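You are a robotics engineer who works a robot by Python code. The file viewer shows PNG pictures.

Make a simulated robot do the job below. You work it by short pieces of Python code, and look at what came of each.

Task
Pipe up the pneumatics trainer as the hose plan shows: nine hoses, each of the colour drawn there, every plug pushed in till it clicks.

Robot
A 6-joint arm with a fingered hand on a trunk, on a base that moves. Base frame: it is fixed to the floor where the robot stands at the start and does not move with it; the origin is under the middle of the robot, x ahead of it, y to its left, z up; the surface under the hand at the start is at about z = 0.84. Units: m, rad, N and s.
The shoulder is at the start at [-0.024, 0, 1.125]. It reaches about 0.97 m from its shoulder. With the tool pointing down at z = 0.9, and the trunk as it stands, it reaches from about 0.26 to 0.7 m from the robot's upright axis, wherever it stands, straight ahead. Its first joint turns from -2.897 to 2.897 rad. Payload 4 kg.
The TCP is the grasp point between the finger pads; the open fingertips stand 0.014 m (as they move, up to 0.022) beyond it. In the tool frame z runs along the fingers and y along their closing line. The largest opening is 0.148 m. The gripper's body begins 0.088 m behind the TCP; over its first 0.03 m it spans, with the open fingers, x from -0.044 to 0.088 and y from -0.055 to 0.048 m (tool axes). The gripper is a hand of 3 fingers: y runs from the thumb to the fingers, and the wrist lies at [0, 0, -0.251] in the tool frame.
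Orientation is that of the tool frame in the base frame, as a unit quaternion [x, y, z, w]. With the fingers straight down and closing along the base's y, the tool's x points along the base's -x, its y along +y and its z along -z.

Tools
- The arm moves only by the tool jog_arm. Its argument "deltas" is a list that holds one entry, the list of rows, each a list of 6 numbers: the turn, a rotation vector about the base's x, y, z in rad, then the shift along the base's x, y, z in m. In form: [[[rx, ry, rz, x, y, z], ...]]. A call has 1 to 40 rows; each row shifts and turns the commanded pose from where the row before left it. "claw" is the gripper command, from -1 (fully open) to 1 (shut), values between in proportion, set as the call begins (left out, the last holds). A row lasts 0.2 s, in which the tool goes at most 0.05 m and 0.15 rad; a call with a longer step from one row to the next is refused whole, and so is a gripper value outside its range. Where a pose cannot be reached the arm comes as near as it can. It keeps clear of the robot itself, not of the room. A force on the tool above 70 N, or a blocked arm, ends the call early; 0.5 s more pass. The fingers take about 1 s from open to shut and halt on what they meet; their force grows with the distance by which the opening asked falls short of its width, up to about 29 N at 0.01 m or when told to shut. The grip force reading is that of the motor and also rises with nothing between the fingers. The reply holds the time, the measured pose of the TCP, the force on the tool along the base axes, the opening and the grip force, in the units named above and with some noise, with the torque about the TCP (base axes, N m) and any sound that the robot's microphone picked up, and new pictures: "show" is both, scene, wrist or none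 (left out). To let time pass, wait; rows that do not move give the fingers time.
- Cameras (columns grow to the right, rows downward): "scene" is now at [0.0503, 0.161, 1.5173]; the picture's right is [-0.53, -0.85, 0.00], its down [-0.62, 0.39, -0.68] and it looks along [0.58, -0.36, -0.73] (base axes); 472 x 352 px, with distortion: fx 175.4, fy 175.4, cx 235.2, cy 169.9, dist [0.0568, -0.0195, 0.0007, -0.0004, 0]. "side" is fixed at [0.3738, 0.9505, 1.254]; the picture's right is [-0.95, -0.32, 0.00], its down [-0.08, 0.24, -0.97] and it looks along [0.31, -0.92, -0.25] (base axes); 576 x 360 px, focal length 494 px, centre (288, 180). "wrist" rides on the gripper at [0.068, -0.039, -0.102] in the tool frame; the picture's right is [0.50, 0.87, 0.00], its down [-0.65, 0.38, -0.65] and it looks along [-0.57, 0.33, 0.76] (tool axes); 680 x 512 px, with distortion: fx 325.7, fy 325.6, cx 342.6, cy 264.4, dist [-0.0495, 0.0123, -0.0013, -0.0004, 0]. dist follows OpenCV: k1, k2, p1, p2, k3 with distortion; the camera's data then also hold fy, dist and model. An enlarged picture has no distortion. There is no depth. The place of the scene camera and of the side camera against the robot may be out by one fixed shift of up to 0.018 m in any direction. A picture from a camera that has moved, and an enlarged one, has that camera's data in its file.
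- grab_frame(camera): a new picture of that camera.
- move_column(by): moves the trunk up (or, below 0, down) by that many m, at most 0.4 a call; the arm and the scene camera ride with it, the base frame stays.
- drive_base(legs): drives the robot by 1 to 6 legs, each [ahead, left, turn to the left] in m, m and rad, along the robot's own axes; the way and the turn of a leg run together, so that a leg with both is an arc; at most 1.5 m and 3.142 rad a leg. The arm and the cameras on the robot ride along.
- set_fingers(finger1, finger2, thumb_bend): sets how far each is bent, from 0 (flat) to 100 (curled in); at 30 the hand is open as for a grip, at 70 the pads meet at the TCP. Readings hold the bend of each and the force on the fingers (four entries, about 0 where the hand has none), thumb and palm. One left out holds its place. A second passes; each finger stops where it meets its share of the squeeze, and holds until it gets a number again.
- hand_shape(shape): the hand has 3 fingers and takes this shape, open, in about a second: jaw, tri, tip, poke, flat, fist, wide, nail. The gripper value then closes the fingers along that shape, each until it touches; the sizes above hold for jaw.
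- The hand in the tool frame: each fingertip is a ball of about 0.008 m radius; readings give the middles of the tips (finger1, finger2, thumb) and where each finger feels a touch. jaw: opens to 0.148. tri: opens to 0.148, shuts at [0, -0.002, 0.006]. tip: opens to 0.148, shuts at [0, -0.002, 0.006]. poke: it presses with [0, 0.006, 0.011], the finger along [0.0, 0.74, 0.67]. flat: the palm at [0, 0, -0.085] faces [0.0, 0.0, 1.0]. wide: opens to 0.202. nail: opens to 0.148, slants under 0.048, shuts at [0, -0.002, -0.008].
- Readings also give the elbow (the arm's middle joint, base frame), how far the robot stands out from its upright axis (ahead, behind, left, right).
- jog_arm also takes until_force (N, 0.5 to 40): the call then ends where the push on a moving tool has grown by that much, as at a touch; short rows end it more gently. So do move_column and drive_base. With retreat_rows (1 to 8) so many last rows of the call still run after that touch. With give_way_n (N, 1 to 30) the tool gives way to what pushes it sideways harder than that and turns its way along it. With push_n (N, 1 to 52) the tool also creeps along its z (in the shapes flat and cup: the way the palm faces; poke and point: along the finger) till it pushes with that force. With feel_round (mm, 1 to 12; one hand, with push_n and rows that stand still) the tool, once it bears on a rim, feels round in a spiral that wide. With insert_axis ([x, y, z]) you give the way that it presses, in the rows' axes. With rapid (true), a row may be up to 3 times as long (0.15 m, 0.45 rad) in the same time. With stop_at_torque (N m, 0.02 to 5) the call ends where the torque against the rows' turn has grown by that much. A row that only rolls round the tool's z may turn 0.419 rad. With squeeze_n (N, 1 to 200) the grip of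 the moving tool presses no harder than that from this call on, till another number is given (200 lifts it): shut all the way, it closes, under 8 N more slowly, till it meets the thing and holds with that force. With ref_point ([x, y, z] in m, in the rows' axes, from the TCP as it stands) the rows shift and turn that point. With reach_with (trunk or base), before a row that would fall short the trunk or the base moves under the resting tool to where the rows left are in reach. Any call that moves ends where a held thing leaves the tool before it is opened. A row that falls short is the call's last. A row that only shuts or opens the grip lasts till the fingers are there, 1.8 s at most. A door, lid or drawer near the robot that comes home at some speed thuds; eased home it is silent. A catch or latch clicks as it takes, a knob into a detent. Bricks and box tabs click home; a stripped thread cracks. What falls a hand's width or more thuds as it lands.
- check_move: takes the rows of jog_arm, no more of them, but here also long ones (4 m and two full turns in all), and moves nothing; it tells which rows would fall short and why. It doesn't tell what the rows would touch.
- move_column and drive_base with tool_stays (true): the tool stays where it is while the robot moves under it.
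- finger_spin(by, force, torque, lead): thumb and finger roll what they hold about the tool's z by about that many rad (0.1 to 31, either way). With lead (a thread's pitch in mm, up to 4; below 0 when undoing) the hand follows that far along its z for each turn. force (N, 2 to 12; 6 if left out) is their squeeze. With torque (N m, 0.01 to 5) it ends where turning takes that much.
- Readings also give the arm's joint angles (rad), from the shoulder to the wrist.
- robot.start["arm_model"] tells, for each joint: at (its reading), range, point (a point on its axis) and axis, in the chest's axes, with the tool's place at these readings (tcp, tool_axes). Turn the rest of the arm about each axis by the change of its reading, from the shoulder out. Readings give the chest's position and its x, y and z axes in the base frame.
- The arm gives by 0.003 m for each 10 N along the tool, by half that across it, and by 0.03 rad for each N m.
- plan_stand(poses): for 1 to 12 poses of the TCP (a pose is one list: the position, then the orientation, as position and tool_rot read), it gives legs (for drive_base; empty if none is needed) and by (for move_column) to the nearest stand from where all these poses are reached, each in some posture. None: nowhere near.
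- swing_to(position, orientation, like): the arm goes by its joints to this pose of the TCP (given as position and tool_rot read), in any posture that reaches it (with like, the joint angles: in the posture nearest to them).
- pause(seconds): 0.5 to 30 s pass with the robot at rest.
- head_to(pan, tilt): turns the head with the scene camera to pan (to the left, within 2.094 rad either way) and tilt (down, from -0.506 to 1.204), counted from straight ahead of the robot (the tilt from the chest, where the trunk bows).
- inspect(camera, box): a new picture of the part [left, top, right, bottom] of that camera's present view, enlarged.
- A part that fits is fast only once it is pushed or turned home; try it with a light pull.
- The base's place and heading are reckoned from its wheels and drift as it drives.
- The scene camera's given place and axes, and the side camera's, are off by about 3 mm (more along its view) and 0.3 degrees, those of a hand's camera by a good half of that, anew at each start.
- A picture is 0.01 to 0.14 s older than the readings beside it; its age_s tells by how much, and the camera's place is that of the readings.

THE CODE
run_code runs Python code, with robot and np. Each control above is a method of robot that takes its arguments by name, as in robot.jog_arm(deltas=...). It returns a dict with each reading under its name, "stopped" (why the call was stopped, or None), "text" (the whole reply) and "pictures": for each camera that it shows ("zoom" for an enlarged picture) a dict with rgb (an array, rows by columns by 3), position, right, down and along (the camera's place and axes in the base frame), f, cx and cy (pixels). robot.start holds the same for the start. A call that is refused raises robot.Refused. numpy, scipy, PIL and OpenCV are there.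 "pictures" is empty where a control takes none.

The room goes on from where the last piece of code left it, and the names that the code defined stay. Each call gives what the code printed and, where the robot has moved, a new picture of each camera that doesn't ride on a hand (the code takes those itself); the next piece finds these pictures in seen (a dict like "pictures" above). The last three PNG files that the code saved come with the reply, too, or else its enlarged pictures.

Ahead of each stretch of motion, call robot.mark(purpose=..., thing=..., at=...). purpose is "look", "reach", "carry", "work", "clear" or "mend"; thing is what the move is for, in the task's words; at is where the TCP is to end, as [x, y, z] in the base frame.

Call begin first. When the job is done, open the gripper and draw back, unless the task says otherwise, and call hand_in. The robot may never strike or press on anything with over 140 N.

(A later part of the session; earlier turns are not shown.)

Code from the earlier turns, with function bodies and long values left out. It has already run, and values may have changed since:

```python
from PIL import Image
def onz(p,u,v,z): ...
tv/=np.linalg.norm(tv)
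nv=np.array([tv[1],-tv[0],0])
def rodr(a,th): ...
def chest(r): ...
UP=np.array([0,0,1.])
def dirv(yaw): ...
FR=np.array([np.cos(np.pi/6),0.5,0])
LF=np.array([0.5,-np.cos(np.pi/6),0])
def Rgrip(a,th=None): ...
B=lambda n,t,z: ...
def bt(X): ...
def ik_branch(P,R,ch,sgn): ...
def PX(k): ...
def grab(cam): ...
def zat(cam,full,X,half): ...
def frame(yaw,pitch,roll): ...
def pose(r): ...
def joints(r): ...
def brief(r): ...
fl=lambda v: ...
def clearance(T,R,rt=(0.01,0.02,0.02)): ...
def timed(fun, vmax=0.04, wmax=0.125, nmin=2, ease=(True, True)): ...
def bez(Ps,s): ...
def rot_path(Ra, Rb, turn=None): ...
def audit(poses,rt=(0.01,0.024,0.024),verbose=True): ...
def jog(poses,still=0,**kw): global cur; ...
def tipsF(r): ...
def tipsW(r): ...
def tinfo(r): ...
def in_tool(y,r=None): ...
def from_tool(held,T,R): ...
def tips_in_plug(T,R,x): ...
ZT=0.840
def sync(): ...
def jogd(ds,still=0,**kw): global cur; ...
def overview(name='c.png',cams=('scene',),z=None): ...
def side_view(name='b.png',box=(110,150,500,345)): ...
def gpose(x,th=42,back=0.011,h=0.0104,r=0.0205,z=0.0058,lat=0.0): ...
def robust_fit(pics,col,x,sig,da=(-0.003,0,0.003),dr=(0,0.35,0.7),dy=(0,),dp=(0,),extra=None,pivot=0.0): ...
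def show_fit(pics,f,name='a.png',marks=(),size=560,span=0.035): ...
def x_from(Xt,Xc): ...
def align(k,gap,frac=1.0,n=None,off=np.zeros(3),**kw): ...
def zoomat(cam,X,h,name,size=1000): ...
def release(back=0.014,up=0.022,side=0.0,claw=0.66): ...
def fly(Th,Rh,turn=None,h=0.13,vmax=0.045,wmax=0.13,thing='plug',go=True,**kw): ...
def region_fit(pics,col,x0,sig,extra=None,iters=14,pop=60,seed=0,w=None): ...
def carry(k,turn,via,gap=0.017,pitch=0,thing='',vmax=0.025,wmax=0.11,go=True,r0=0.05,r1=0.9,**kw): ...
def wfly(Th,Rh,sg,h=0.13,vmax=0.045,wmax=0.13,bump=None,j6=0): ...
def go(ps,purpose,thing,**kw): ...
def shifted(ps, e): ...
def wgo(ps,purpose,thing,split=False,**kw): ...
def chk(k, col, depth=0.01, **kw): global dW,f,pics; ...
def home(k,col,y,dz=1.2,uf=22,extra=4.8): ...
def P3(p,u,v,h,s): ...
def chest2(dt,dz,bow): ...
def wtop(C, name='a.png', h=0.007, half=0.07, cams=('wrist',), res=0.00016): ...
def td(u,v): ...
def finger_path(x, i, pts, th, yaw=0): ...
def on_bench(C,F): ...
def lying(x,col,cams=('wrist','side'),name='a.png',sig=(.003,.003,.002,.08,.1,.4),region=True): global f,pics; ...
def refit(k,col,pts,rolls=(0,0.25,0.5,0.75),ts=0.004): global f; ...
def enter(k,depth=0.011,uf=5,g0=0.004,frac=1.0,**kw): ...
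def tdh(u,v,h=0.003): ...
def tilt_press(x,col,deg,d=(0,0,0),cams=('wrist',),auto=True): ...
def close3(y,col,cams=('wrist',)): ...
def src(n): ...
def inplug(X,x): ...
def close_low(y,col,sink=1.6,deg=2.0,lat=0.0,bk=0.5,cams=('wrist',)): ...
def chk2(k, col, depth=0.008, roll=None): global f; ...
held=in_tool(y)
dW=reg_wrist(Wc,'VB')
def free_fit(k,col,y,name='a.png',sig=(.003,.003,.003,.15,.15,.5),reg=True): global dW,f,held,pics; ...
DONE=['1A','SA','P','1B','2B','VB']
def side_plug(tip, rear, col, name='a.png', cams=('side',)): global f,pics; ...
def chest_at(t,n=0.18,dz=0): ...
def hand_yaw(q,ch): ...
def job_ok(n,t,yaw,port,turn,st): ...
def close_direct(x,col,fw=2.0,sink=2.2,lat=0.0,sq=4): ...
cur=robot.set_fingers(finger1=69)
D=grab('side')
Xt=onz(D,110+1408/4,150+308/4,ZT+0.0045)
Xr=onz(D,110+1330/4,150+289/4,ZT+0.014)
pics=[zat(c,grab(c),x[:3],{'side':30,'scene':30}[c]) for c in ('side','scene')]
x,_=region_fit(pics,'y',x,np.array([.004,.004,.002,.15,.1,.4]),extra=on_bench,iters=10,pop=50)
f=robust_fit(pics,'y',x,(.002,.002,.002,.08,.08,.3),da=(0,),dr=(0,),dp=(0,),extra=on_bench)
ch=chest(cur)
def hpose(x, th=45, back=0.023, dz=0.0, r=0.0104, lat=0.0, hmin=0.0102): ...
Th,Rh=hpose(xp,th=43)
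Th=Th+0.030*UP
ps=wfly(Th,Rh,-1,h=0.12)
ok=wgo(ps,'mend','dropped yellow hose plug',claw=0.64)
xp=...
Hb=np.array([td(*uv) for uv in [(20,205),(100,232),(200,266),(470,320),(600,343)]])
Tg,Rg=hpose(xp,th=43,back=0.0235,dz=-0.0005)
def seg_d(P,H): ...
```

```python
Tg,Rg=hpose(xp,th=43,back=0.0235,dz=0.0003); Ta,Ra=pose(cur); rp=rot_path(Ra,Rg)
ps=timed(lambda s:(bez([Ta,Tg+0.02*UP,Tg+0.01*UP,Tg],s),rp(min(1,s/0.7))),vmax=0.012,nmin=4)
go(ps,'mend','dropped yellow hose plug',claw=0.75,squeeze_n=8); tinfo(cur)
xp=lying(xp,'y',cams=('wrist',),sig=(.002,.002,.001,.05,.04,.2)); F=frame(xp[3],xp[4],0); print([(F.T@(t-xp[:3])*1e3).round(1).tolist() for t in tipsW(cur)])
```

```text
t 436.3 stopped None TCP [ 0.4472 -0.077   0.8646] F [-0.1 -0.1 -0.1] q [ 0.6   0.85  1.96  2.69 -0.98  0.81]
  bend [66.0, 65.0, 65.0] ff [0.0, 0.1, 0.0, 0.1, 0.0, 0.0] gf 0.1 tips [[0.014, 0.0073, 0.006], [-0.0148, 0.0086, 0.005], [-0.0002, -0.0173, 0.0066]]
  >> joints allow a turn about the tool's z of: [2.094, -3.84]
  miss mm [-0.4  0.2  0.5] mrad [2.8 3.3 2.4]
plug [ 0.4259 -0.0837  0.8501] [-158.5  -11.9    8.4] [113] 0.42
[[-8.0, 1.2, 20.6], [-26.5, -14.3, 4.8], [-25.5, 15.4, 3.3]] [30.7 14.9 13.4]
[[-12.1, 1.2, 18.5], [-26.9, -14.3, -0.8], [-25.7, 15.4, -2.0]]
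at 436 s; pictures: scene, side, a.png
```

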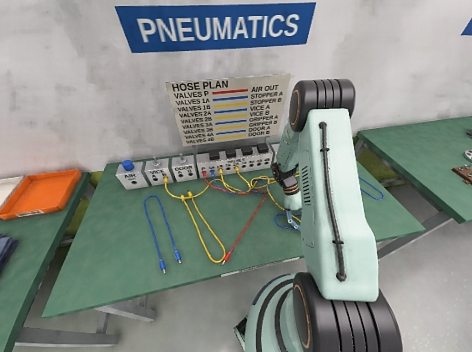

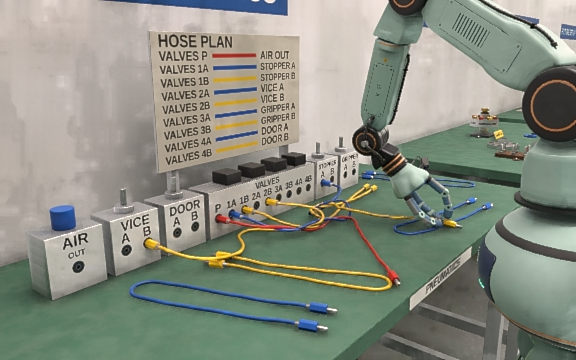

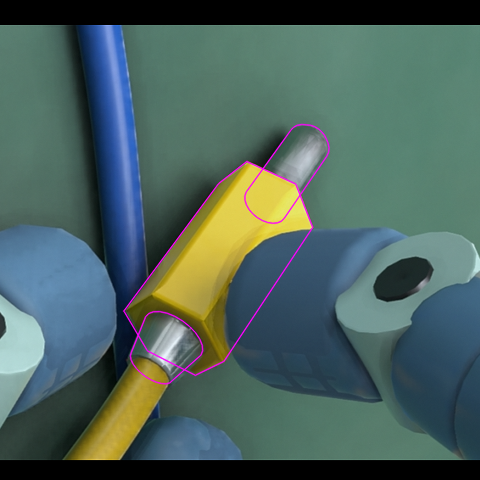

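```python
ab=bt(dirv(xp[3])); lb=bt(np.cross(UP,dirv(xp[3])))
jogd([tuple(1.0*ab-0.4*lb+[0,0,-1.3])])
cur=robot.set_fingers(finger1=65,finger2=70,thumb_bend=70); brief(cur); tinfo(cur); print(tipsF(cur).round(1).tolist())
def held_fit(col,x0=None,cams=('wrist','side'),sig=(.002,.002,.002,.08,.12,.3),name='a.png'):
    global held,f,pics
    sync(); x=from_tool(held,*pose(cur)) if x0 is None else x0.copy(); a=frame(*x[3:])[:,0]
    pics=[zat(c,grab(c),np.array([x[:3]-0.035*a,x[:3]+0.035*a]) if c=='wrist' else x[:3],{'scene':36,'side':40,'wrist':70}[c]) for c in cams]
    x1,s_=region_fit(pics,col,x,np.array(sig),iters=10,pop=50); f=robust_fit(pics,col,x1,(.0015,.0015,.0015,.08,.08,.3),da=(0,),dr=(0,)); show_fit(pics,f,name,span=0.045)
    y=f['x'].copy(); held=in_tool(y); F=frame(y[3],y[4],0); print('tips',[(F.T@(t-y[:3])*1e3).round(1).tolist() for t in tipsW(cur)],'pitch in hand',round(np.degrees(np.arctan2(held[1][:,0]@FR,held[1][2,0])),1),'yaw',round(np.degrees(np.arcsin(held[1][:,0]@LF)),1)); return y
y=held_fit('y',xp,cams=('wrist',),name='b.png')
robot.mark(purpose='carry',thing='yellow hose plug to STOPPER B',at=fl(PX('SB')-0.05*nv))
jogd([(0,0,3),(0,0,6),(0,0,7)]); print(tipsF(cur).round(1).tolist())
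y=held_fit('y')
```

```text
t 436.9 stopped None TCP [ 0.4471 -0.0757  0.8626] F [0.7 0.3 0.6] q [ 0.6   0.85  1.96  2.69 -0.97  0.81]
  bend [65.0, 66.0, 65.0] ff [0.1, 0.0, 0.1, 0.0, 0.0, 0.0] gf 0.1 tips [[0.0157, 0.0081, 0.006], [-0.0143, 0.0099, 0.005], [-0.0002, -0.0173, 0.0066]]
  >> joints allow a turn about the tool's z of: [2.094, -3.84]
  moved [-1.9 -0.9 -1.6]
t 438.5 stopped None TCP [ 0.4469 -0.0759  0.8622] F [-1.1 -0.1 -0.5] q [ 0.6   0.85  1.96  2.69 -0.97  0.81]
  bend [65.0, 68.0, 70.0] ff [0.1, 0.1, 0.1, 0.0, 0.1, 0.0] gf 0.1 tips [[0.0157, 0.0081, 0.006], [-0.0099, 0.0059, 0.0073], [0.0001, -0.0114, 0.0075]]
  >> mean force: [0.3, -0.08, 0.35]
[[17.6, 0.8, 6.0], [-5.6, -10.1, 7.3], [-5.6, 9.9, 7.5]]
plug [ 0.4227 -0.0843  0.85  ] [-161.5  -11.3    3.1] [86] 0.38
tips [[-11.4, 1.8, 18.2], [-23.4, -9.9, -1.3], [-24.2, 10.0, -1.7]] pitch in hand 35.6 yaw -2.8
t 439.4 stopped None TCP [ 0.4462 -0.0773  0.8771] F [ 0.  -0.3 -0.3] q [ 0.61  0.81  1.97  2.69 -0.99  0.8 ]
  bend [65.0, 68.0, 70.0] ff [0.0, 0.0, 0.0, 0.0, 0.0, 0.0] gf 0.0 tips [[0.0157, 0.0081, 0.006], [-0.0099, 0.0059, 0.0073], [0.0001, -0.0114, 0.0075]]
  >> joints allow a turn about the tool's z of: [2.094, -3.665]
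  moved [ 0.7  1.7 16.9]
[[17.6, 0.8, 6.0], [-5.6, -10.1, 7.3], [-5.6, 9.9, 7.5]]
plug [ 0.4208 -0.082   0.8641] [-161.2  -14.3   23.2] [80, 140] 0.34
tips [[-15.2, 3.3, 19.7], [-26.2, -8.3, -0.4], [-26.8, 11.6, -0.8]] pitch in hand 32.7 yaw -2.3
at 439 s; pictures: scene, side, b.png, a.png
```

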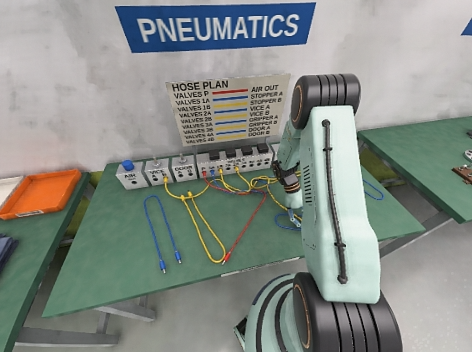

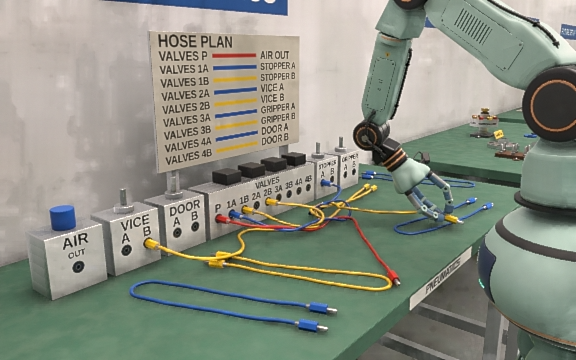

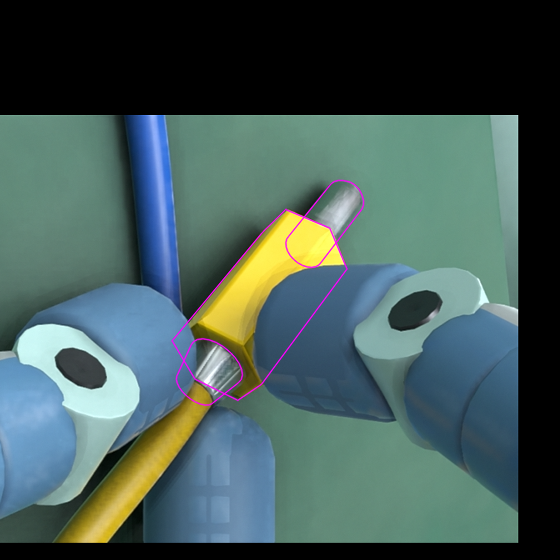

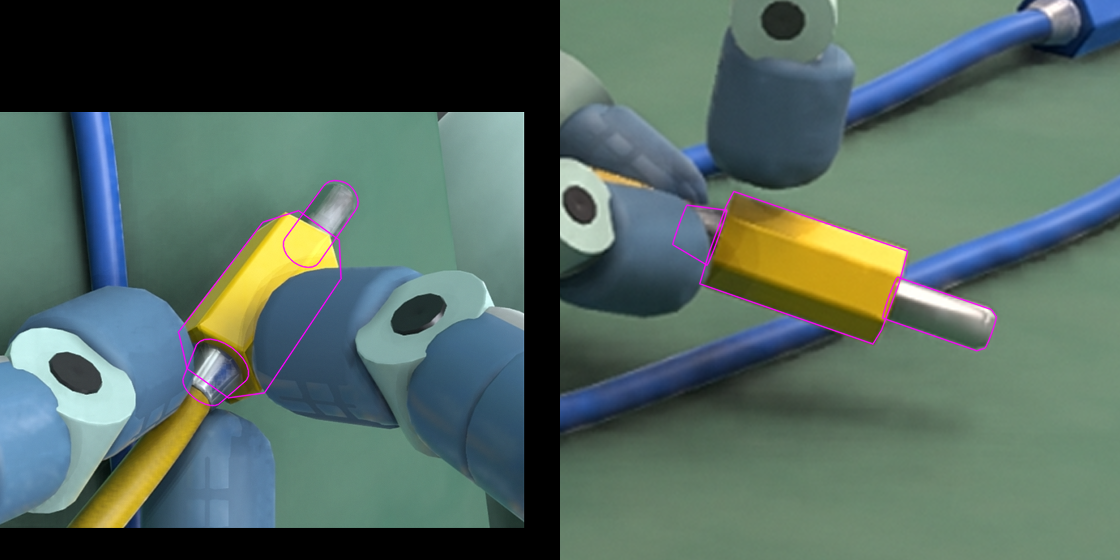

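```python
via=[(0.44,-0.11,0.92),(0.52,-0.19,0.94),(0.62,-0.20,0.94),(0.69,-0.16,0.91)]
ok=carry('SB',161,via,thing='yellow hose plug to STOPPER B',vmax=0.028,wmax=0.125,r0=0.03,r1=0.88,gap=0.014)
if ok and not cur['stopped']: y=free_fit('SB','y',from_tool(held,*pose(cur)),sig=(.004,.004,.004,.2,.2,.6))
```

```text
audit {'n': 26.0, 'err': 0.0, 'lim': 0.167, 'j5': 0.789, 'dq': 0.199, 'box': 0.053, 'table': 0.027} q_end [ 0.97  0.9   2.   -0.77 -0.88  1.26]
t 445.0 stopped None TCP [ 0.7307 -0.1501  0.8921] F [-0.3 -1.1 -0.3] q [ 0.97  0.9   2.   -0.77 -0.88  1.27]
  bend [65.0, 68.0, 70.0] ff [0.0, 0.1, 0.0, 0.0, 0.0, 0.0] gf 0.1 tips [[0.0157, 0.0081, 0.006], [-0.0099, 0.0059, 0.0073], [0.0001, -0.0114, 0.0075]]
  >> joints allow a turn about the tool's z of: [1.745, -4.189]
  miss mm [-2.  -1.5 -1. ] mrad [ 3.9  0.6 -0.7]
[[17.6, 0.8, 6.0], [-5.6, -10.1, 7.3], [-5.6, 9.9, 7.5]]
  wrist reg [ 1.8 -0.1 -0.1] [('SA', np.float64(11.22), 49), ('SB', np.float64(11.15), 72)]
   side reg [-0. -0. -0.] 3
plug [ 0.7595 -0.1556  0.8855] [-12.4   1.5  21.6] [76, 104] 0.33
tip vs port [-17.6 -11.8   1.3]
tips [[-13.1, 3.4, 17.9], [-22.0, -10.1, -2.1], [-26.8, 9.3, -2.1]]
at 445 s; pictures: scene, side, a.png
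```

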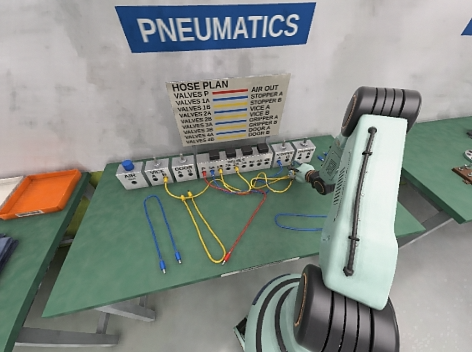

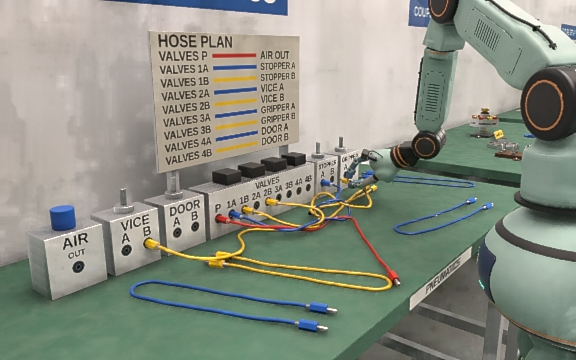

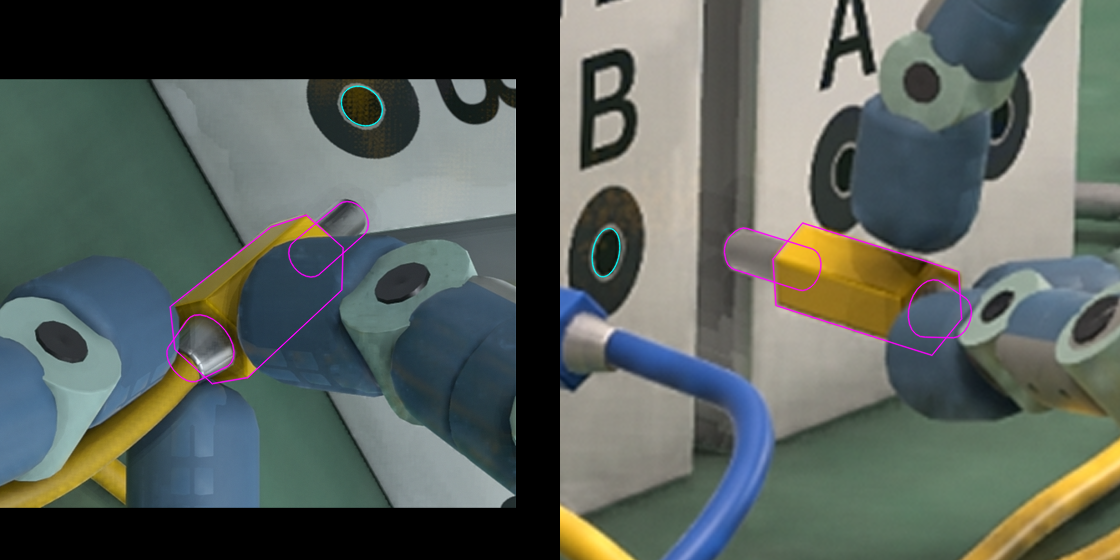

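```python
align('SB',0.008); y=free_fit('SB','y',from_tool(held,*pose(cur)),sig=(.002,.002,.002,.1,.1,.4))
```

```text
audit {'n': 5.0, 'err': 0.0, 'lim': 0.584, 'j5': 0.861, 'dq': 0.108, 'box': 0.046, 'table': 0.028} q_end [ 1.03  0.93  1.86 -1.15 -0.86  1.43]
t 446.5 stopped None TCP [ 0.7399 -0.1503  0.8911] F [-1.3 -0.2 -0.7] q [ 1.03  0.93  1.85 -1.16 -0.87  1.44]
  bend [65.0, 68.0, 70.0] ff [0.0, 0.0, 0.1, 0.1, 0.0, 0.1] gf 0.1 tips [[0.0157, 0.0081, 0.006], [-0.0099, 0.0059, 0.0073], [0.0001, -0.0114, 0.0075]]
  >> joints allow a turn about the tool's z of: [1.571, -4.363]
  miss mm [ 0.6  0.9 -0.6] mrad [ 1.1 -3.5  6.2]
  wrist reg [ 0.5 -0.6 -0.7] [('SA', np.float64(11.12), 51), ('SB', np.float64(11.02), 49), ('GA', np.float64(11.1), 72)]
   side reg [-0. -0. -0.] 2
plug [ 0.7684 -0.1505  0.8853] [-0.4  0.1 32.9] [71, 116] 0.29
tip vs port [-8.  -0.5  0.4]
tips [[-13.2, 3.9, 17.6], [-21.9, -9.7, -2.4], [-27.0, 9.6, -2.4]]
at 446 s; pictures: scene, side, a.png
```

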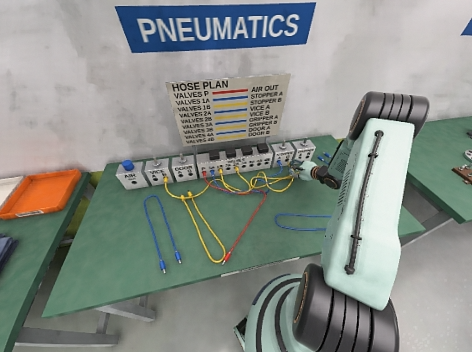

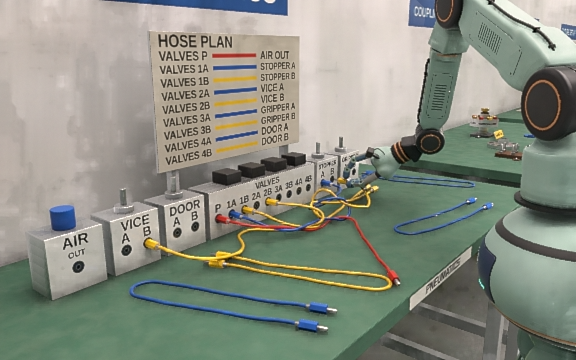

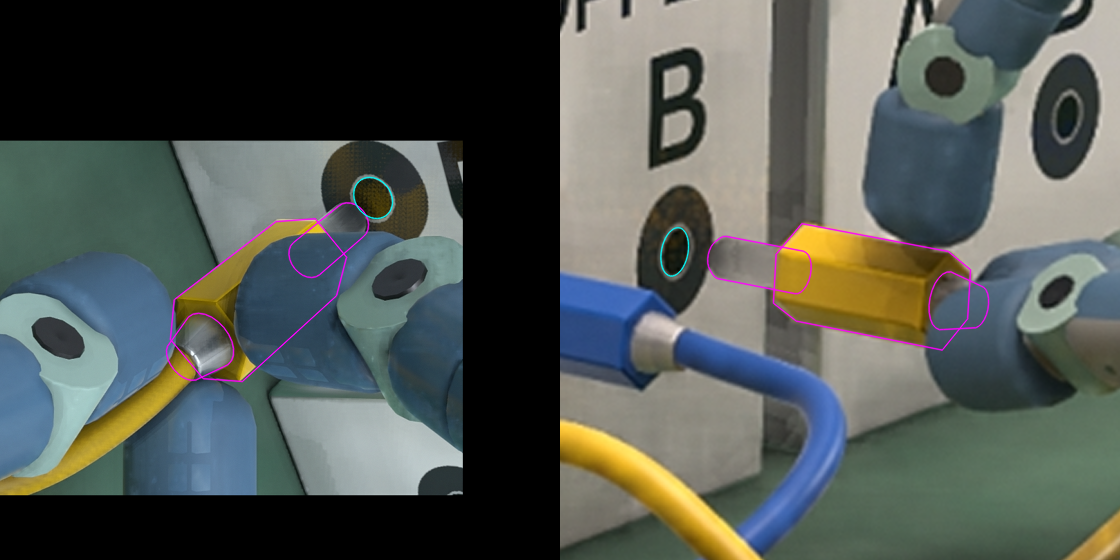

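```python
def seat(k,col,y,extra=5.0,uf=22,unyaw=0.6):
    # push home with the tips behind the plug's body; centre them on the way
    Ta,Ra=pose(cur); tp=tips_in_plug(*pose(cur),np.r_[y[:5],0])[1:]; dep=((y[:3]+0.03*frame(*y[3:])[:,0]-(PX(k)-dW))@nv)*1e3
    l=Ra@LF; hy=np.degrees(np.arctan2(-l@nv,l@tv)); rot=-unyaw*hy if abs(hy)>6 else 0; P=tipsW(cur)[1:].mean(0)
    lead=tp[:,0].mean()+abs(np.sin(np.radians(hy+rot)))*10; L=(-19.6-lead)+(15.3-dep)+extra; dt=-0.6*tp[:,1].mean(); dz=0.6*(1.0-tp[:,2].mean()); n=int(np.ceil((L-2)/2.2))
    print('push',round(L,1),'side',round(dt,1),'up',round(dz,1),'turn',round(rot,1)); ps=[]
    for s,dn in ((0.5,0.8),(1,2.0)):
        Q=rodr(UP,np.radians(rot*s)); ps.append((P+Q@(Ta-P)+(dn*nv+dt*s*tv+dz*s*UP)*1e-3,Q@Ra))
    T1,R1=ps[-1]; ps+=[(T1+(L-2)*1e-3*i/n*nv,R1) for i in range(1,n+1)]
    robot.mark(purpose='work',thing='push the plug home in '+k,at=fl(ps[-1][0]-0.004*nv)); audit(ps)
    jog(ps,until_force=uf); tinfo(cur); sync(); print(tipsF(cur).round(1).tolist()); snap='snap' in cur['text']; y=chk(k,col,depth=0.015); print('SNAP' if snap else 'NO SNAP'); return y
enter('SB',depth=0.010,uf=7,frac=0); y=chk2('SB','y',0.009,roll=0.5)
```

```text
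audit {'n': 9.0, 'err': 0.0, 'lim': 0.719, 'j5': 0.842, 'dq': 0.006, 'box': 0.027, 'table': 0.028} q_end [ 1.01  0.95  1.8  -1.16 -0.84  1.48]
t 448.8 stopped None TCP [ 0.7569 -0.151   0.8913] F [-3.4  0.4 -1.7] q [ 1.01  0.95  1.8  -1.16 -0.84  1.48]
  bend [65.0, 68.0, 69.0] ff [0.1, 0.0, 0.0, 0.0, 0.1, 0.1] gf 0.0 tips [[0.0157, 0.0081, 0.006], [-0.0099, 0.0059, 0.0073], [0.0001, -0.0114, 0.0075]]
  >> joints allow a turn about the tool's z of: [1.396, -4.363]
  miss mm [-1.7 -1.  -0.6] mrad [ 3.   0.4 -0.1]
tip depth by held [ 9.1 -1.4  0.2] [[17.6, 0.8, 6.0], [-5.6, -10.1, 7.3], [-5.6, 9.9, 7.5]]
plug [ 0.7847 -0.1508  0.8851] [ 1.6  2.5 44.8] [64] 0.38
depth 8.7 tips in plug [[-12.8, 4.4, 18.4], [-21.9, -8.9, -1.7], [-26.3, 10.6, -1.7]] tilt [1.6 2.5]
at 449 s; pictures: scene, side, a.png
```

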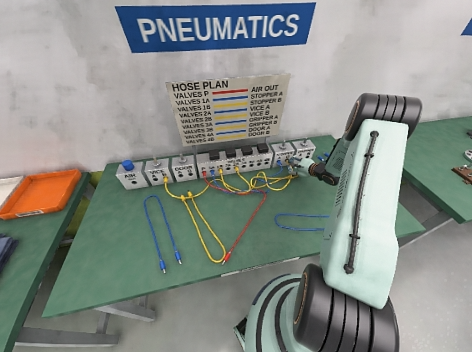

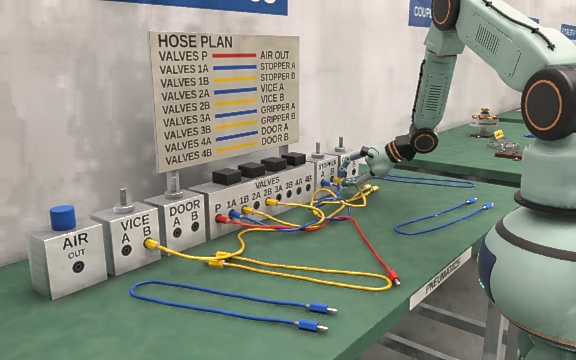

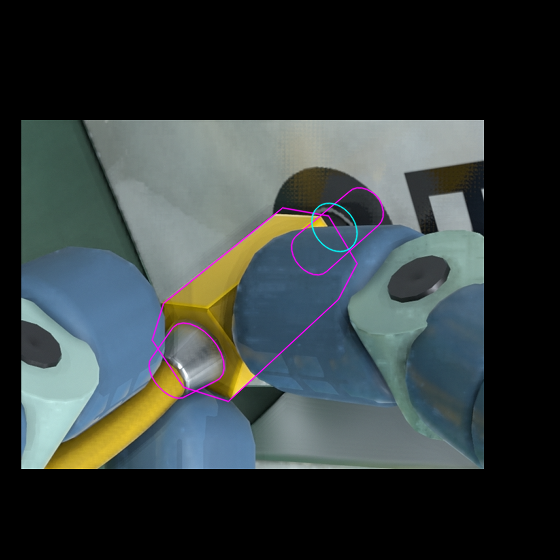

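```python
y=seat('SB','y',y,extra=4.0)
```

```text
push 14.1 side -0.5 up 1.6 turn -8.9
audit {'n': 8.0, 'err': 0.0, 'lim': 0.684, 'j5': 0.786, 'dq': 0.13, 'box': 0.014, 'table': 0.029} q_end [ 0.95  0.92  1.85 -0.91 -0.79  1.41]
t 451.0 stopped None TCP [ 0.7662 -0.1499  0.8957] F [-14.5  -0.1  -2.2] q [ 0.95  0.92  1.85 -0.92 -0.78  1.42]
  bend [65.0, 68.0, 70.0] ff [0.0, 3.4, 0.0, 0.0, 1.9, 0.0] gf 2.8 tips [[0.0157, 0.0081, 0.006], [-0.0088, 0.0049, 0.0074], [0.0001, -0.0114, 0.0075]]
  >> touch: [-, [-0.0065, 0.0042, 0.0117], [0.0014, -0.0077, 0.0123]]
  >> joints allow a turn about the tool's z of: [1.571, -4.363]
  miss mm [-5.4  1.5  1.9] mrad [2.7 7.2 0.8]
  touch f2 [-3.5 -6.9 11.7] h 46.1
  touch th [-2.6  7.4 12.3] h 46.6
[[17.6, 0.8, 6.0], [-5.2, -8.6, 7.4], [-5.6, 9.9, 7.5]]
depth wrist 15.0 side 12.2 tips in plug [[-9.4, 3.4, 21.4], [-20.4, -6.9, 1.7], [-22.0, 11.6, 1.4]] tilt [ 1.4 -0.7]
NO SNAP
at 451 s; pictures: scene, side, a.png
```

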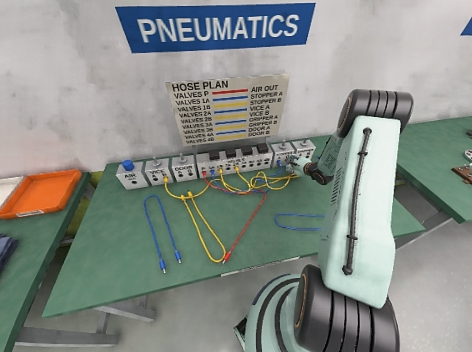

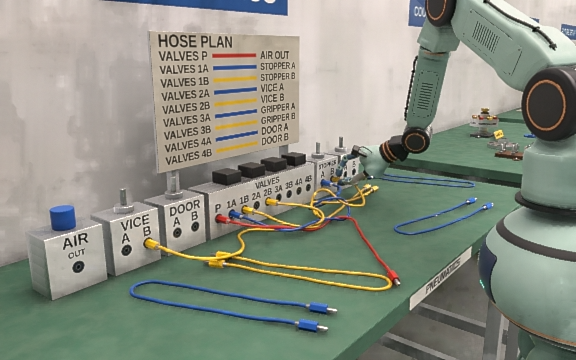

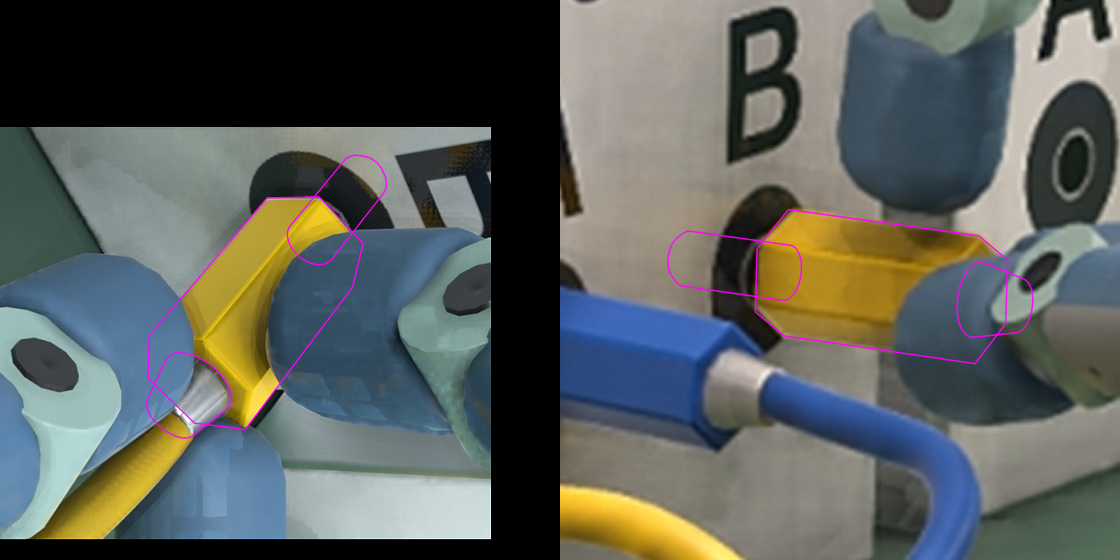

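```python
jogd([(1.5,-0.4,-0.2),(1.5,-0.3,0),(1.5,0,0)],until_force=10); print('snap' in cur['text']); y=chk('SB','y',depth=0.015)
```

```text
t 452.0 stopped None TCP [ 0.7699 -0.1512  0.8928] F [-17.    0.4  -2.9] q [ 0.95  0.92  1.84 -0.92 -0.78  1.42]
  bend [65.0, 67.0, 70.0] ff [0.0, 5.7, 0.0, 0.0, 2.0, 0.0] gf 3.6 tips [[0.0157, 0.0081, 0.006], [-0.0102, 0.0062, 0.007], [-0.0008, -0.0095, 0.0066]]
  >> touch: [-, [-0.0056, 0.006, 0.0103], [0.0021, -0.007, 0.0121]]
  >> joints allow a turn about the tool's z of: [1.571, -4.363]
  >> heard: snap
  touch f2 [-1.8 -8.  10.3] h 45.4
  touch th [-1.7  7.1 12.1] h 44.6
  moved [ 1.7 -0.4 -1.2]
True
depth wrist 14.7 side 18.2 tips in plug [[-7.4, 2.5, 19.0], [-19.2, -9.3, -0.9], [-20.3, 9.0, -0.3]] tilt [ 3.  -0.7]
at 452 s; pictures: scene, side, a.png
```

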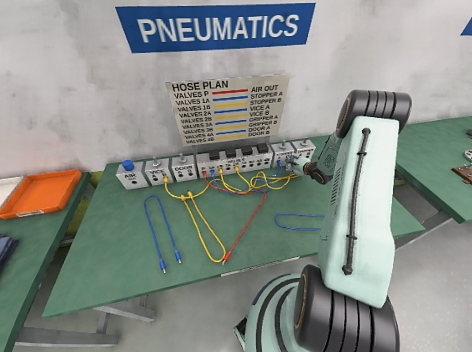

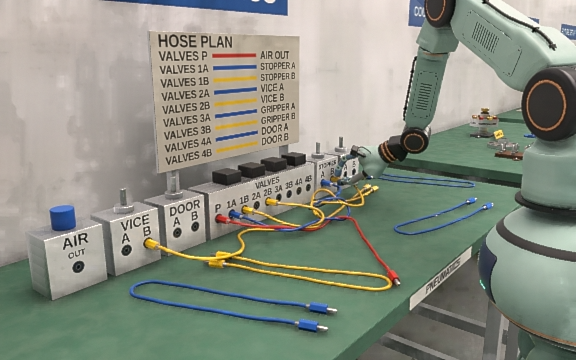

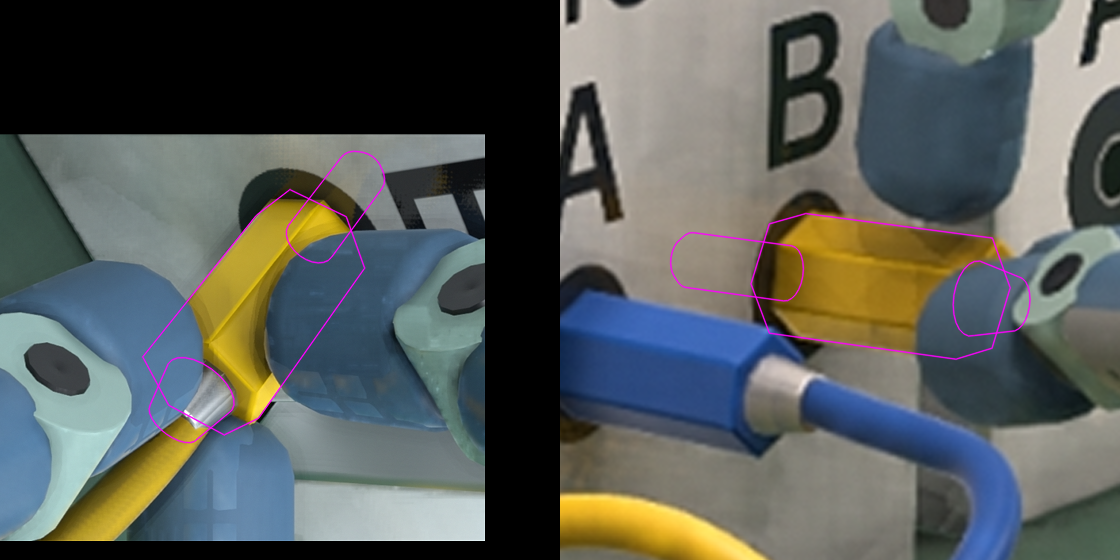

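```python
DONE.append('SB')
release(back=0.012,up=0.030,claw=0.64); side_view('b.png'); overview('c.png');
```

```text
t 453.0 stopped None TCP [ 0.7608 -0.1503  0.9238] F [-0.6  0.2 -0.7] q [ 0.96  0.84  1.91 -0.95 -0.78  1.44]
  bend [63.0, 63.0, 62.0] ff [0.1, 0.0, 0.1, 0.0, 0.0, 0.0] gf 0.1 tips [[0.0179, 0.0098, 0.0066], [-0.0192, 0.0111, 0.0065], [0.0001, -0.0223, 0.0061]]
  >> joints allow a turn about the tool's z of: [1.571, -4.363]
  moved [-8.7  0.2 30.1]
at 453 s; pictures: scene, side, b.png, c.png
```

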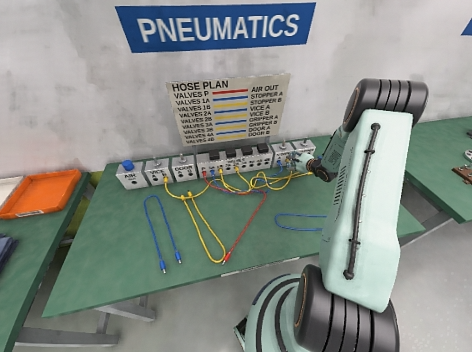

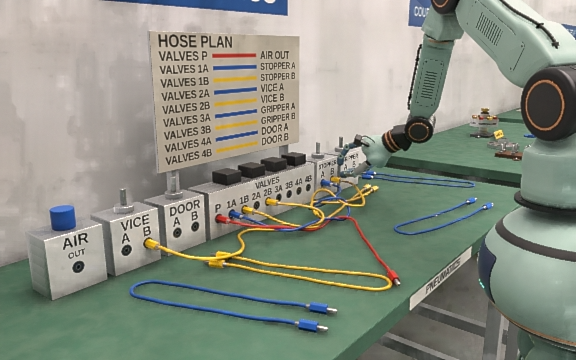

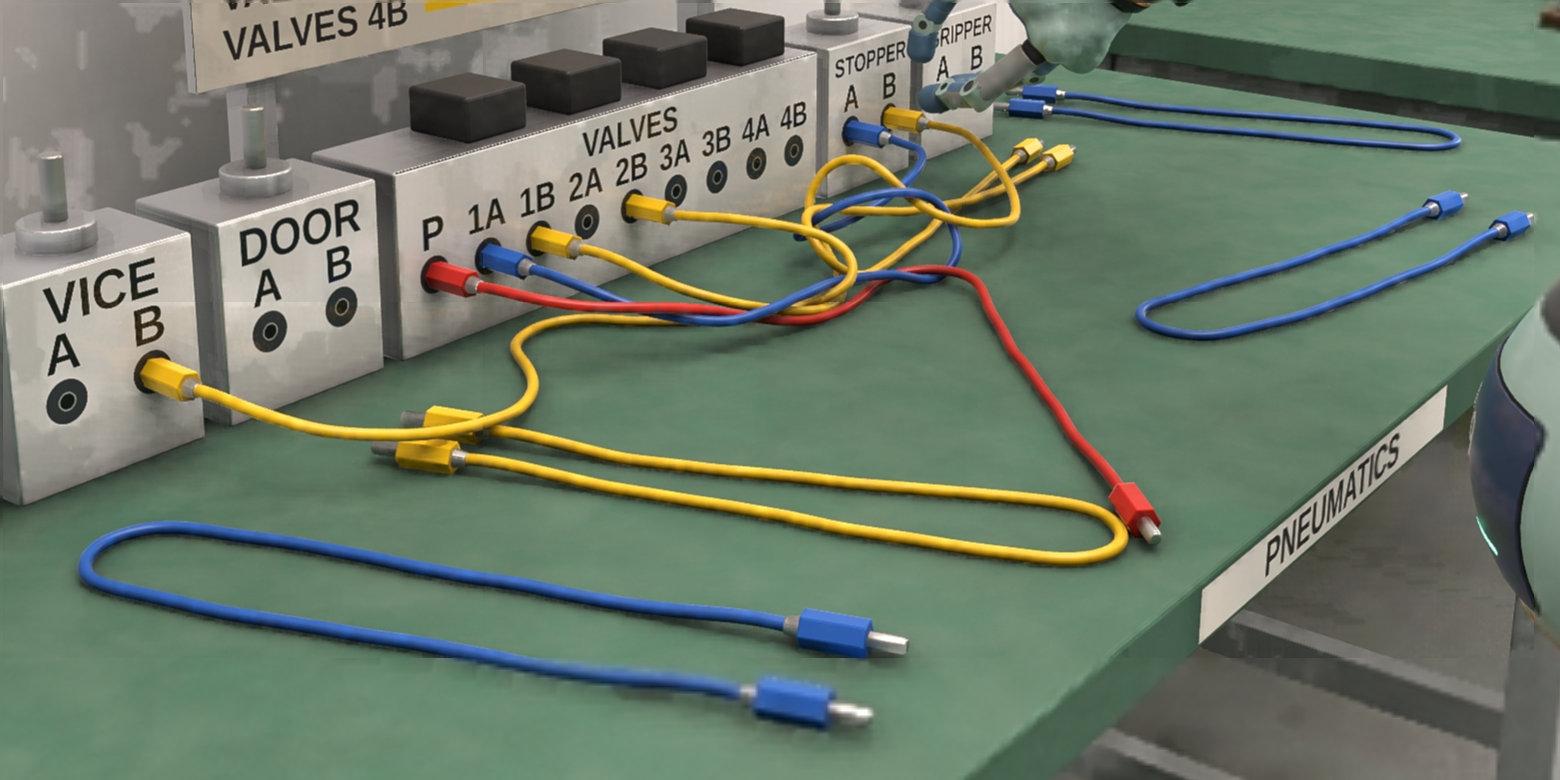

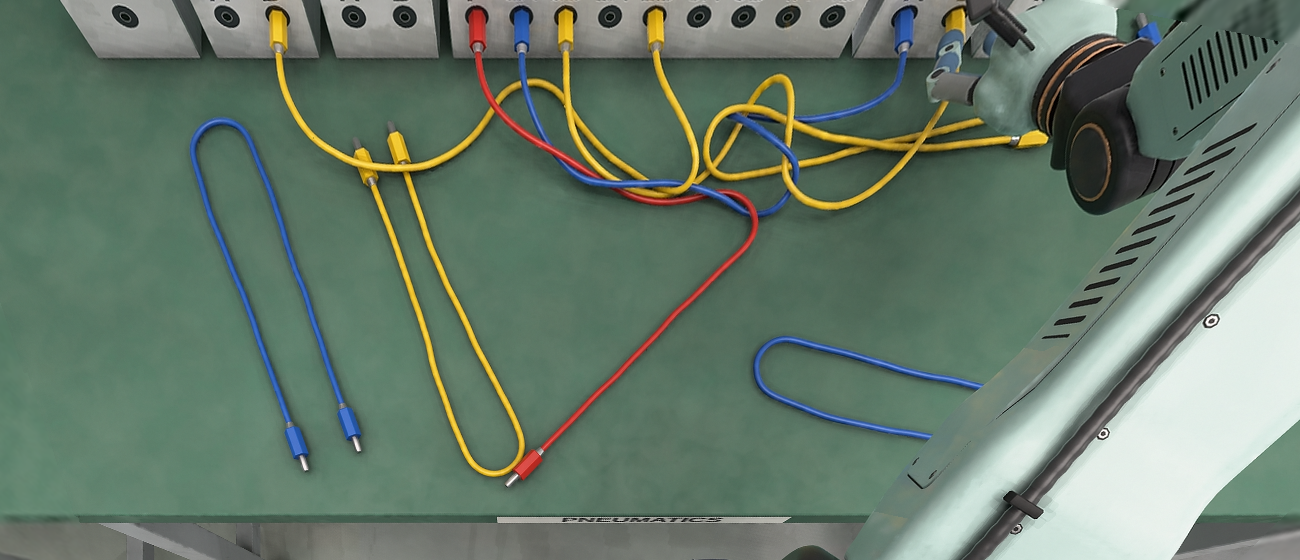

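```python
C=B(0.685,-0.22,ZT+0.007)
p=zoomat('side',B(0.685,-0.19,ZT+0.007),30,'a.png'); q=zoomat('scene',B(0.69,-0.06,ZT+0.01),40,'b.png',size=1200); Image.fromarray(grab('wrist')['rgb']).save('c.png')
```

```text
at 453 s; pictures: a.png, b.png, c.png
```

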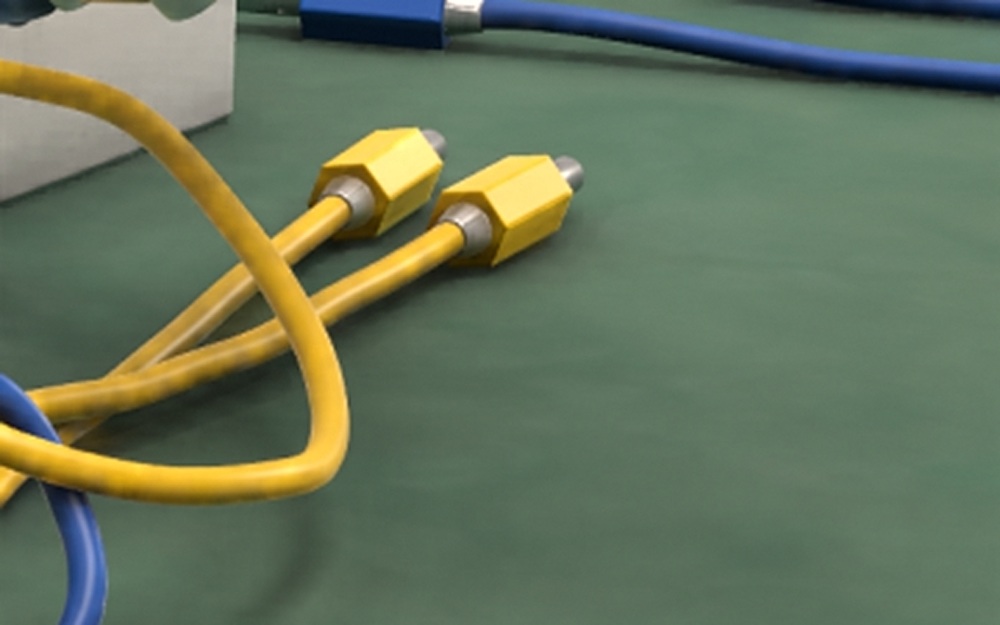

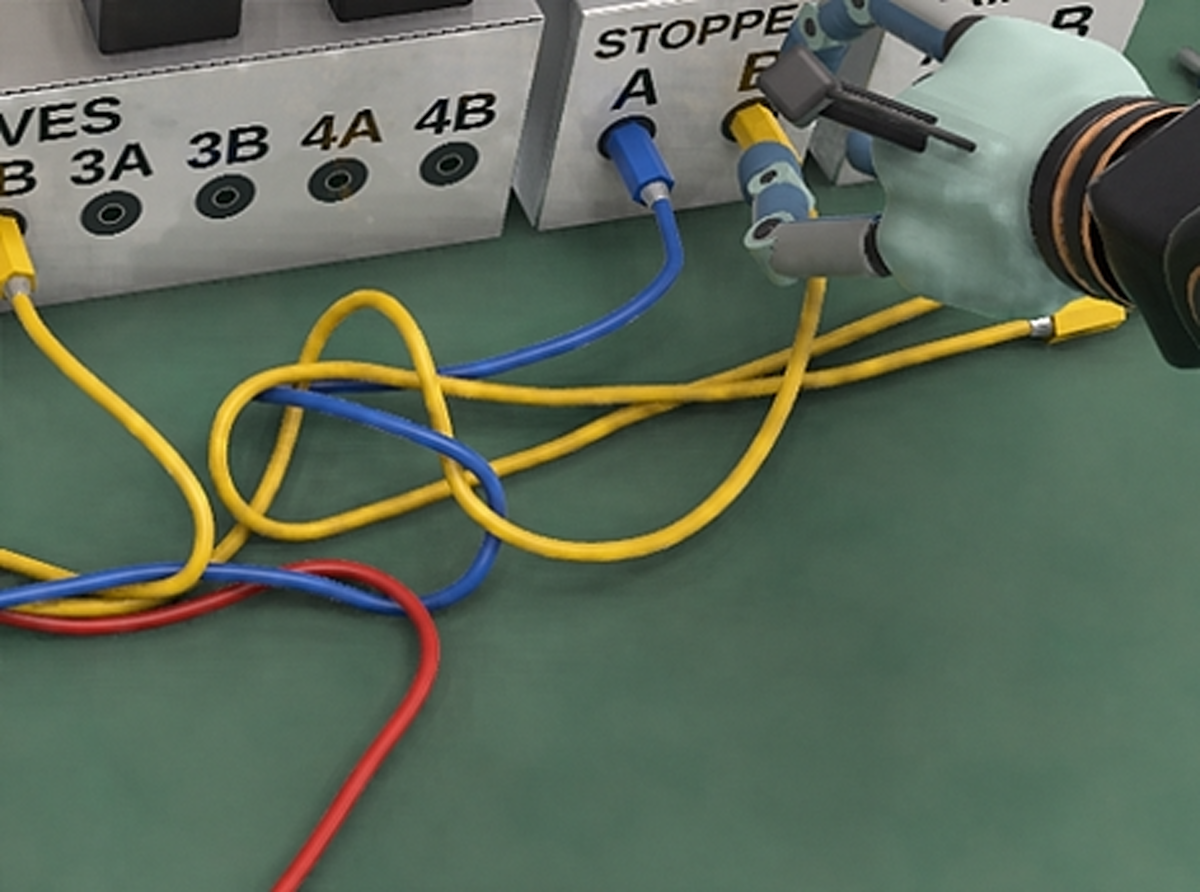

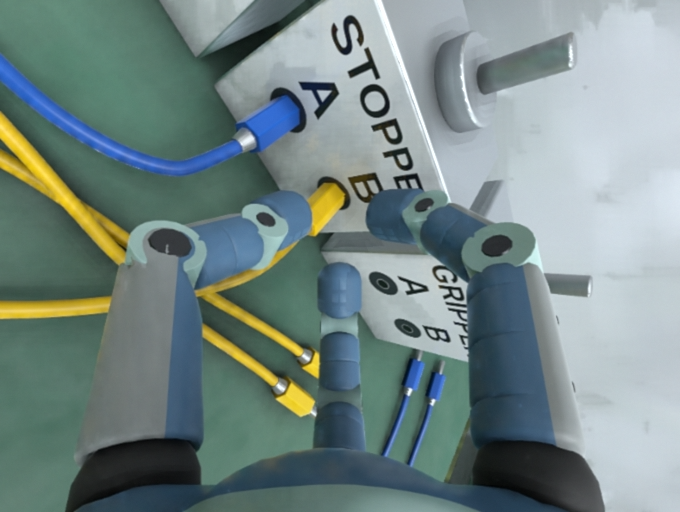

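```python
Wc=grab('wrist'); s=p['rgb'].shape[1]/1000
def pair_fit(wt,wr,st,sr,col,name):
    global f,pics
    Xt=0.5*(onz(Wc,*wt,ZT+0.007)+onz(p,st[0]*s,st[1]*s,ZT+0.007)); Xr=0.5*(onz(Wc,*wr,ZT+0.007)+onz(p,sr[0]*s,sr[1]*s,ZT+0.007)); x=x_from(Xt,Xr); print(bt(x[:3]),np.degrees(x[3]),np.linalg.norm(Xt-Xr))
    pics=[zat(c,grab(c),x[:3],{'side':30,'wrist':57}[c]) for c in ('wrist','side')]
    f=robust_fit(pics,col,x,(.003,.003,.001,.1,.04,.4),da=(-.003,0,.003),dr=(0,0.5),dp=(0,),extra=on_bench); show_fit(pics,f,name,size=480); return f['x'].copy()
xa=pair_fit((323,416),(276,383),(570,173),(455,236),'y','a.png')
xb=pair_fit((345,378),(301,354),(433,145),(338,208),'y','b.png')
print(inplug(xb[:3],xa)); ch=chest(cur)
for x,k in ((xa,'3B'),(xb,'GB')):
    for th in (42,50,56): print(th,ik_branch(*hpose(x,th=th),ch,-1).round(2))
    print(k,ik_branch(PX(k)-0.04*nv+0.008*UP,Rgrip(nv,np.radians(50)),ch,-1).round(2))
```

```text
[ 0.7222 -0.2528  0.847 ] -84.01411441747925 0.053174947349132716
plug [ 0.7207 -0.2491  0.8482] [-85.2  -0.3 -12.3] [127, 82] 0.36
[ 0.7497 -0.2541  0.847 ] -77.47419545622486 0.05115068362439945
plug [ 0.7479 -0.2512  0.848 ] [-78.6  -1.  -10.8] [63, 77] 0.36
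[ 4.4 26.9  8. ]
42 [ 0.64  1.    1.54  1.89 -0.68  0.19]
50 [ 0.59  1.04  1.55  1.73 -0.79  0.38]
56 [ 0.56  1.07  1.55  1.64 -0.89  0.48]
3B [ 0.47  0.78  2.11 -0.16 -0.7   1.13]
42 [ 0.64  1.01  1.51  1.83 -0.62  0.14]
50 [ 0.6   1.04  1.54  1.63 -0.73  0.36]
56 [ 0.57  1.08  1.54  1.53 -0.83  0.48]
GB [ 1.09  0.98  1.6  -1.24 -0.62  1.76]
at 453 s; pictures: a.png, b.png
```

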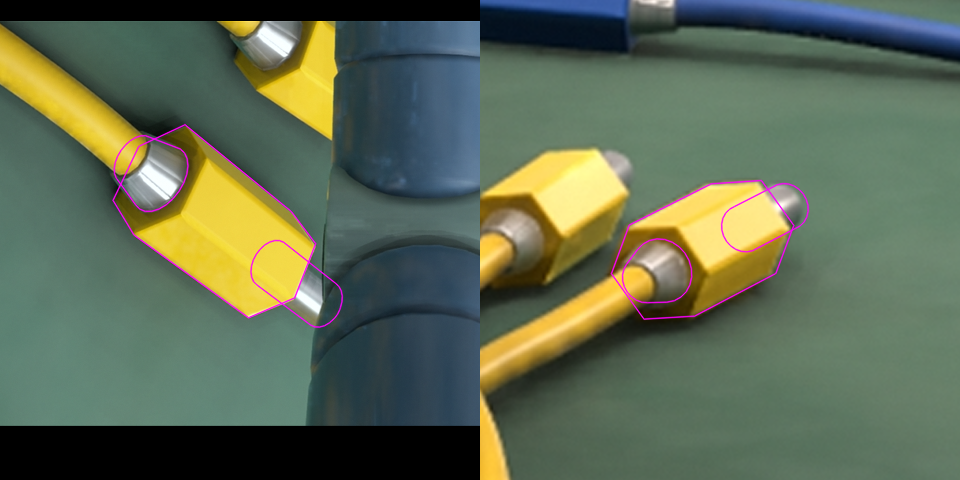

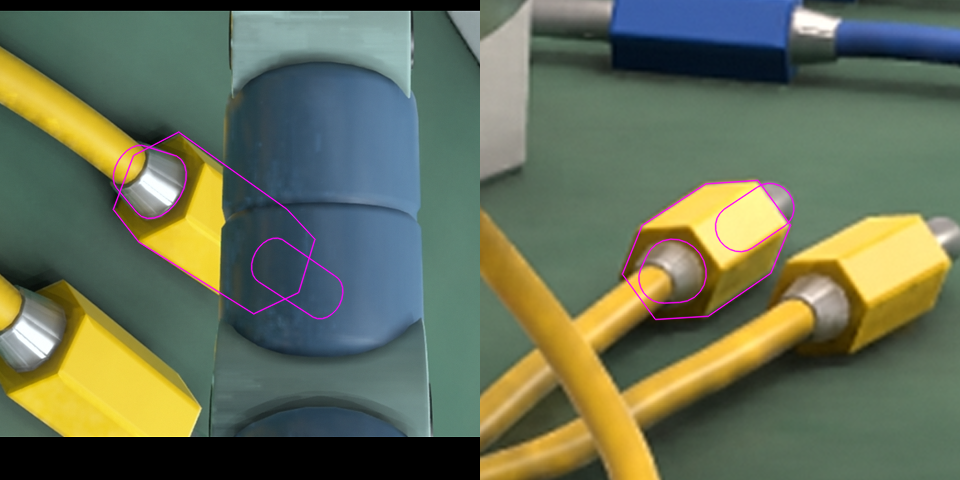

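```python
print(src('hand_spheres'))
def hpose(x,th=48,back=0.0235,dz=0.0,r=0.0104,lat=0.0,hmin=0.0102,yaw=0):
    F=frame(x[3],x[4],0); a=dirv(x[3]); G=x[:3]-back*F[:,0]+lat*np.cross(UP,a)+dz*UP; G[2]=max(G[2],ZT+hmin); R=Rgrip(dirv(x[3]+np.radians(yaw)),np.radians(th))
    return G-R@(-0.5*r*FR+[0,0,0.006]),R
for x in (xa,xb):
    for th in (42,50,56): print(th,[round(clearance(*hpose(x,th=th,yaw=yw),(0.017,0.017,0.017))[0]*1e3) for yw in (0,10,20,30)])
```

```text
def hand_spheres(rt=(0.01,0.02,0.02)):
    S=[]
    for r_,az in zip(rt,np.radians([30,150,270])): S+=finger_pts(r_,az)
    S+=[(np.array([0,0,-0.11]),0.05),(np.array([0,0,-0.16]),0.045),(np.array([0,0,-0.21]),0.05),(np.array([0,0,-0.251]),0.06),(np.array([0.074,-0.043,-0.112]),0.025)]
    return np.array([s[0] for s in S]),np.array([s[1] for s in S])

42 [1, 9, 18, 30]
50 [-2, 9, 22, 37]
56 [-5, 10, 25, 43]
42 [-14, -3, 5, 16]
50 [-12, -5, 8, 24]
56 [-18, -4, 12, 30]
at 453 s; pictures: none, as the robot has not moved
```

```python
Th,Rh=hpose(xa,th=45,yaw=14); Th=Th+0.028*UP
ok=fly(Th,Rh,h=0.095,vmax=0.03,wmax=0.13,thing='yellow hose plug (for 3B)',claw=0.70)
if ok: xa=lying(xa,'y',cams=('wrist',),sig=(.002,.002,.0005,.05,.03,.2)); wtop(xa[:3]-0.02*dirv(xa[3]),'b.png',h=0.006,half=0.06)
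```

```text
audit {'n': 13.0, 'err': 0.0, 'lim': 0.525, 'j5': 0.504, 'dq': 0.264, 'box': 0.02, 'table': 0.023} q_end [ 0.66  0.89  1.73  1.49 -0.57  0.37]
t 456.1 stopped None TCP [ 0.7198 -0.2244  0.886 ] F [ 0.7  0.2 -0.8] q [ 0.66  0.89  1.72  1.5  -0.58  0.36]
  bend [64.0, 64.0, 65.0] ff [0.1, 0.0, 0.0, 0.0, 0.1, 0.1] gf 0.0 tips [[0.0154, 0.0102, 0.0071], [-0.0159, 0.0098, 0.0062], [0.0002, -0.0184, 0.0061]]
  >> joints allow a turn about the tool's z of: [2.618, -3.316]
  miss mm [ 1.2  0.7 -0.1] mrad [-0.8  1.5 -1.5]
plug [ 0.7206 -0.248   0.8479] [-85.7  -0.4 -10.5] [103] 0.14
[[-6.7, 4.8, 46.8], [-22.2, -15.1, 28.3], [-30.5, 16.3, 28.1]] [54.7 36.1 36. ]
at 456 s; pictures: scene, side, a.png, b.png
```

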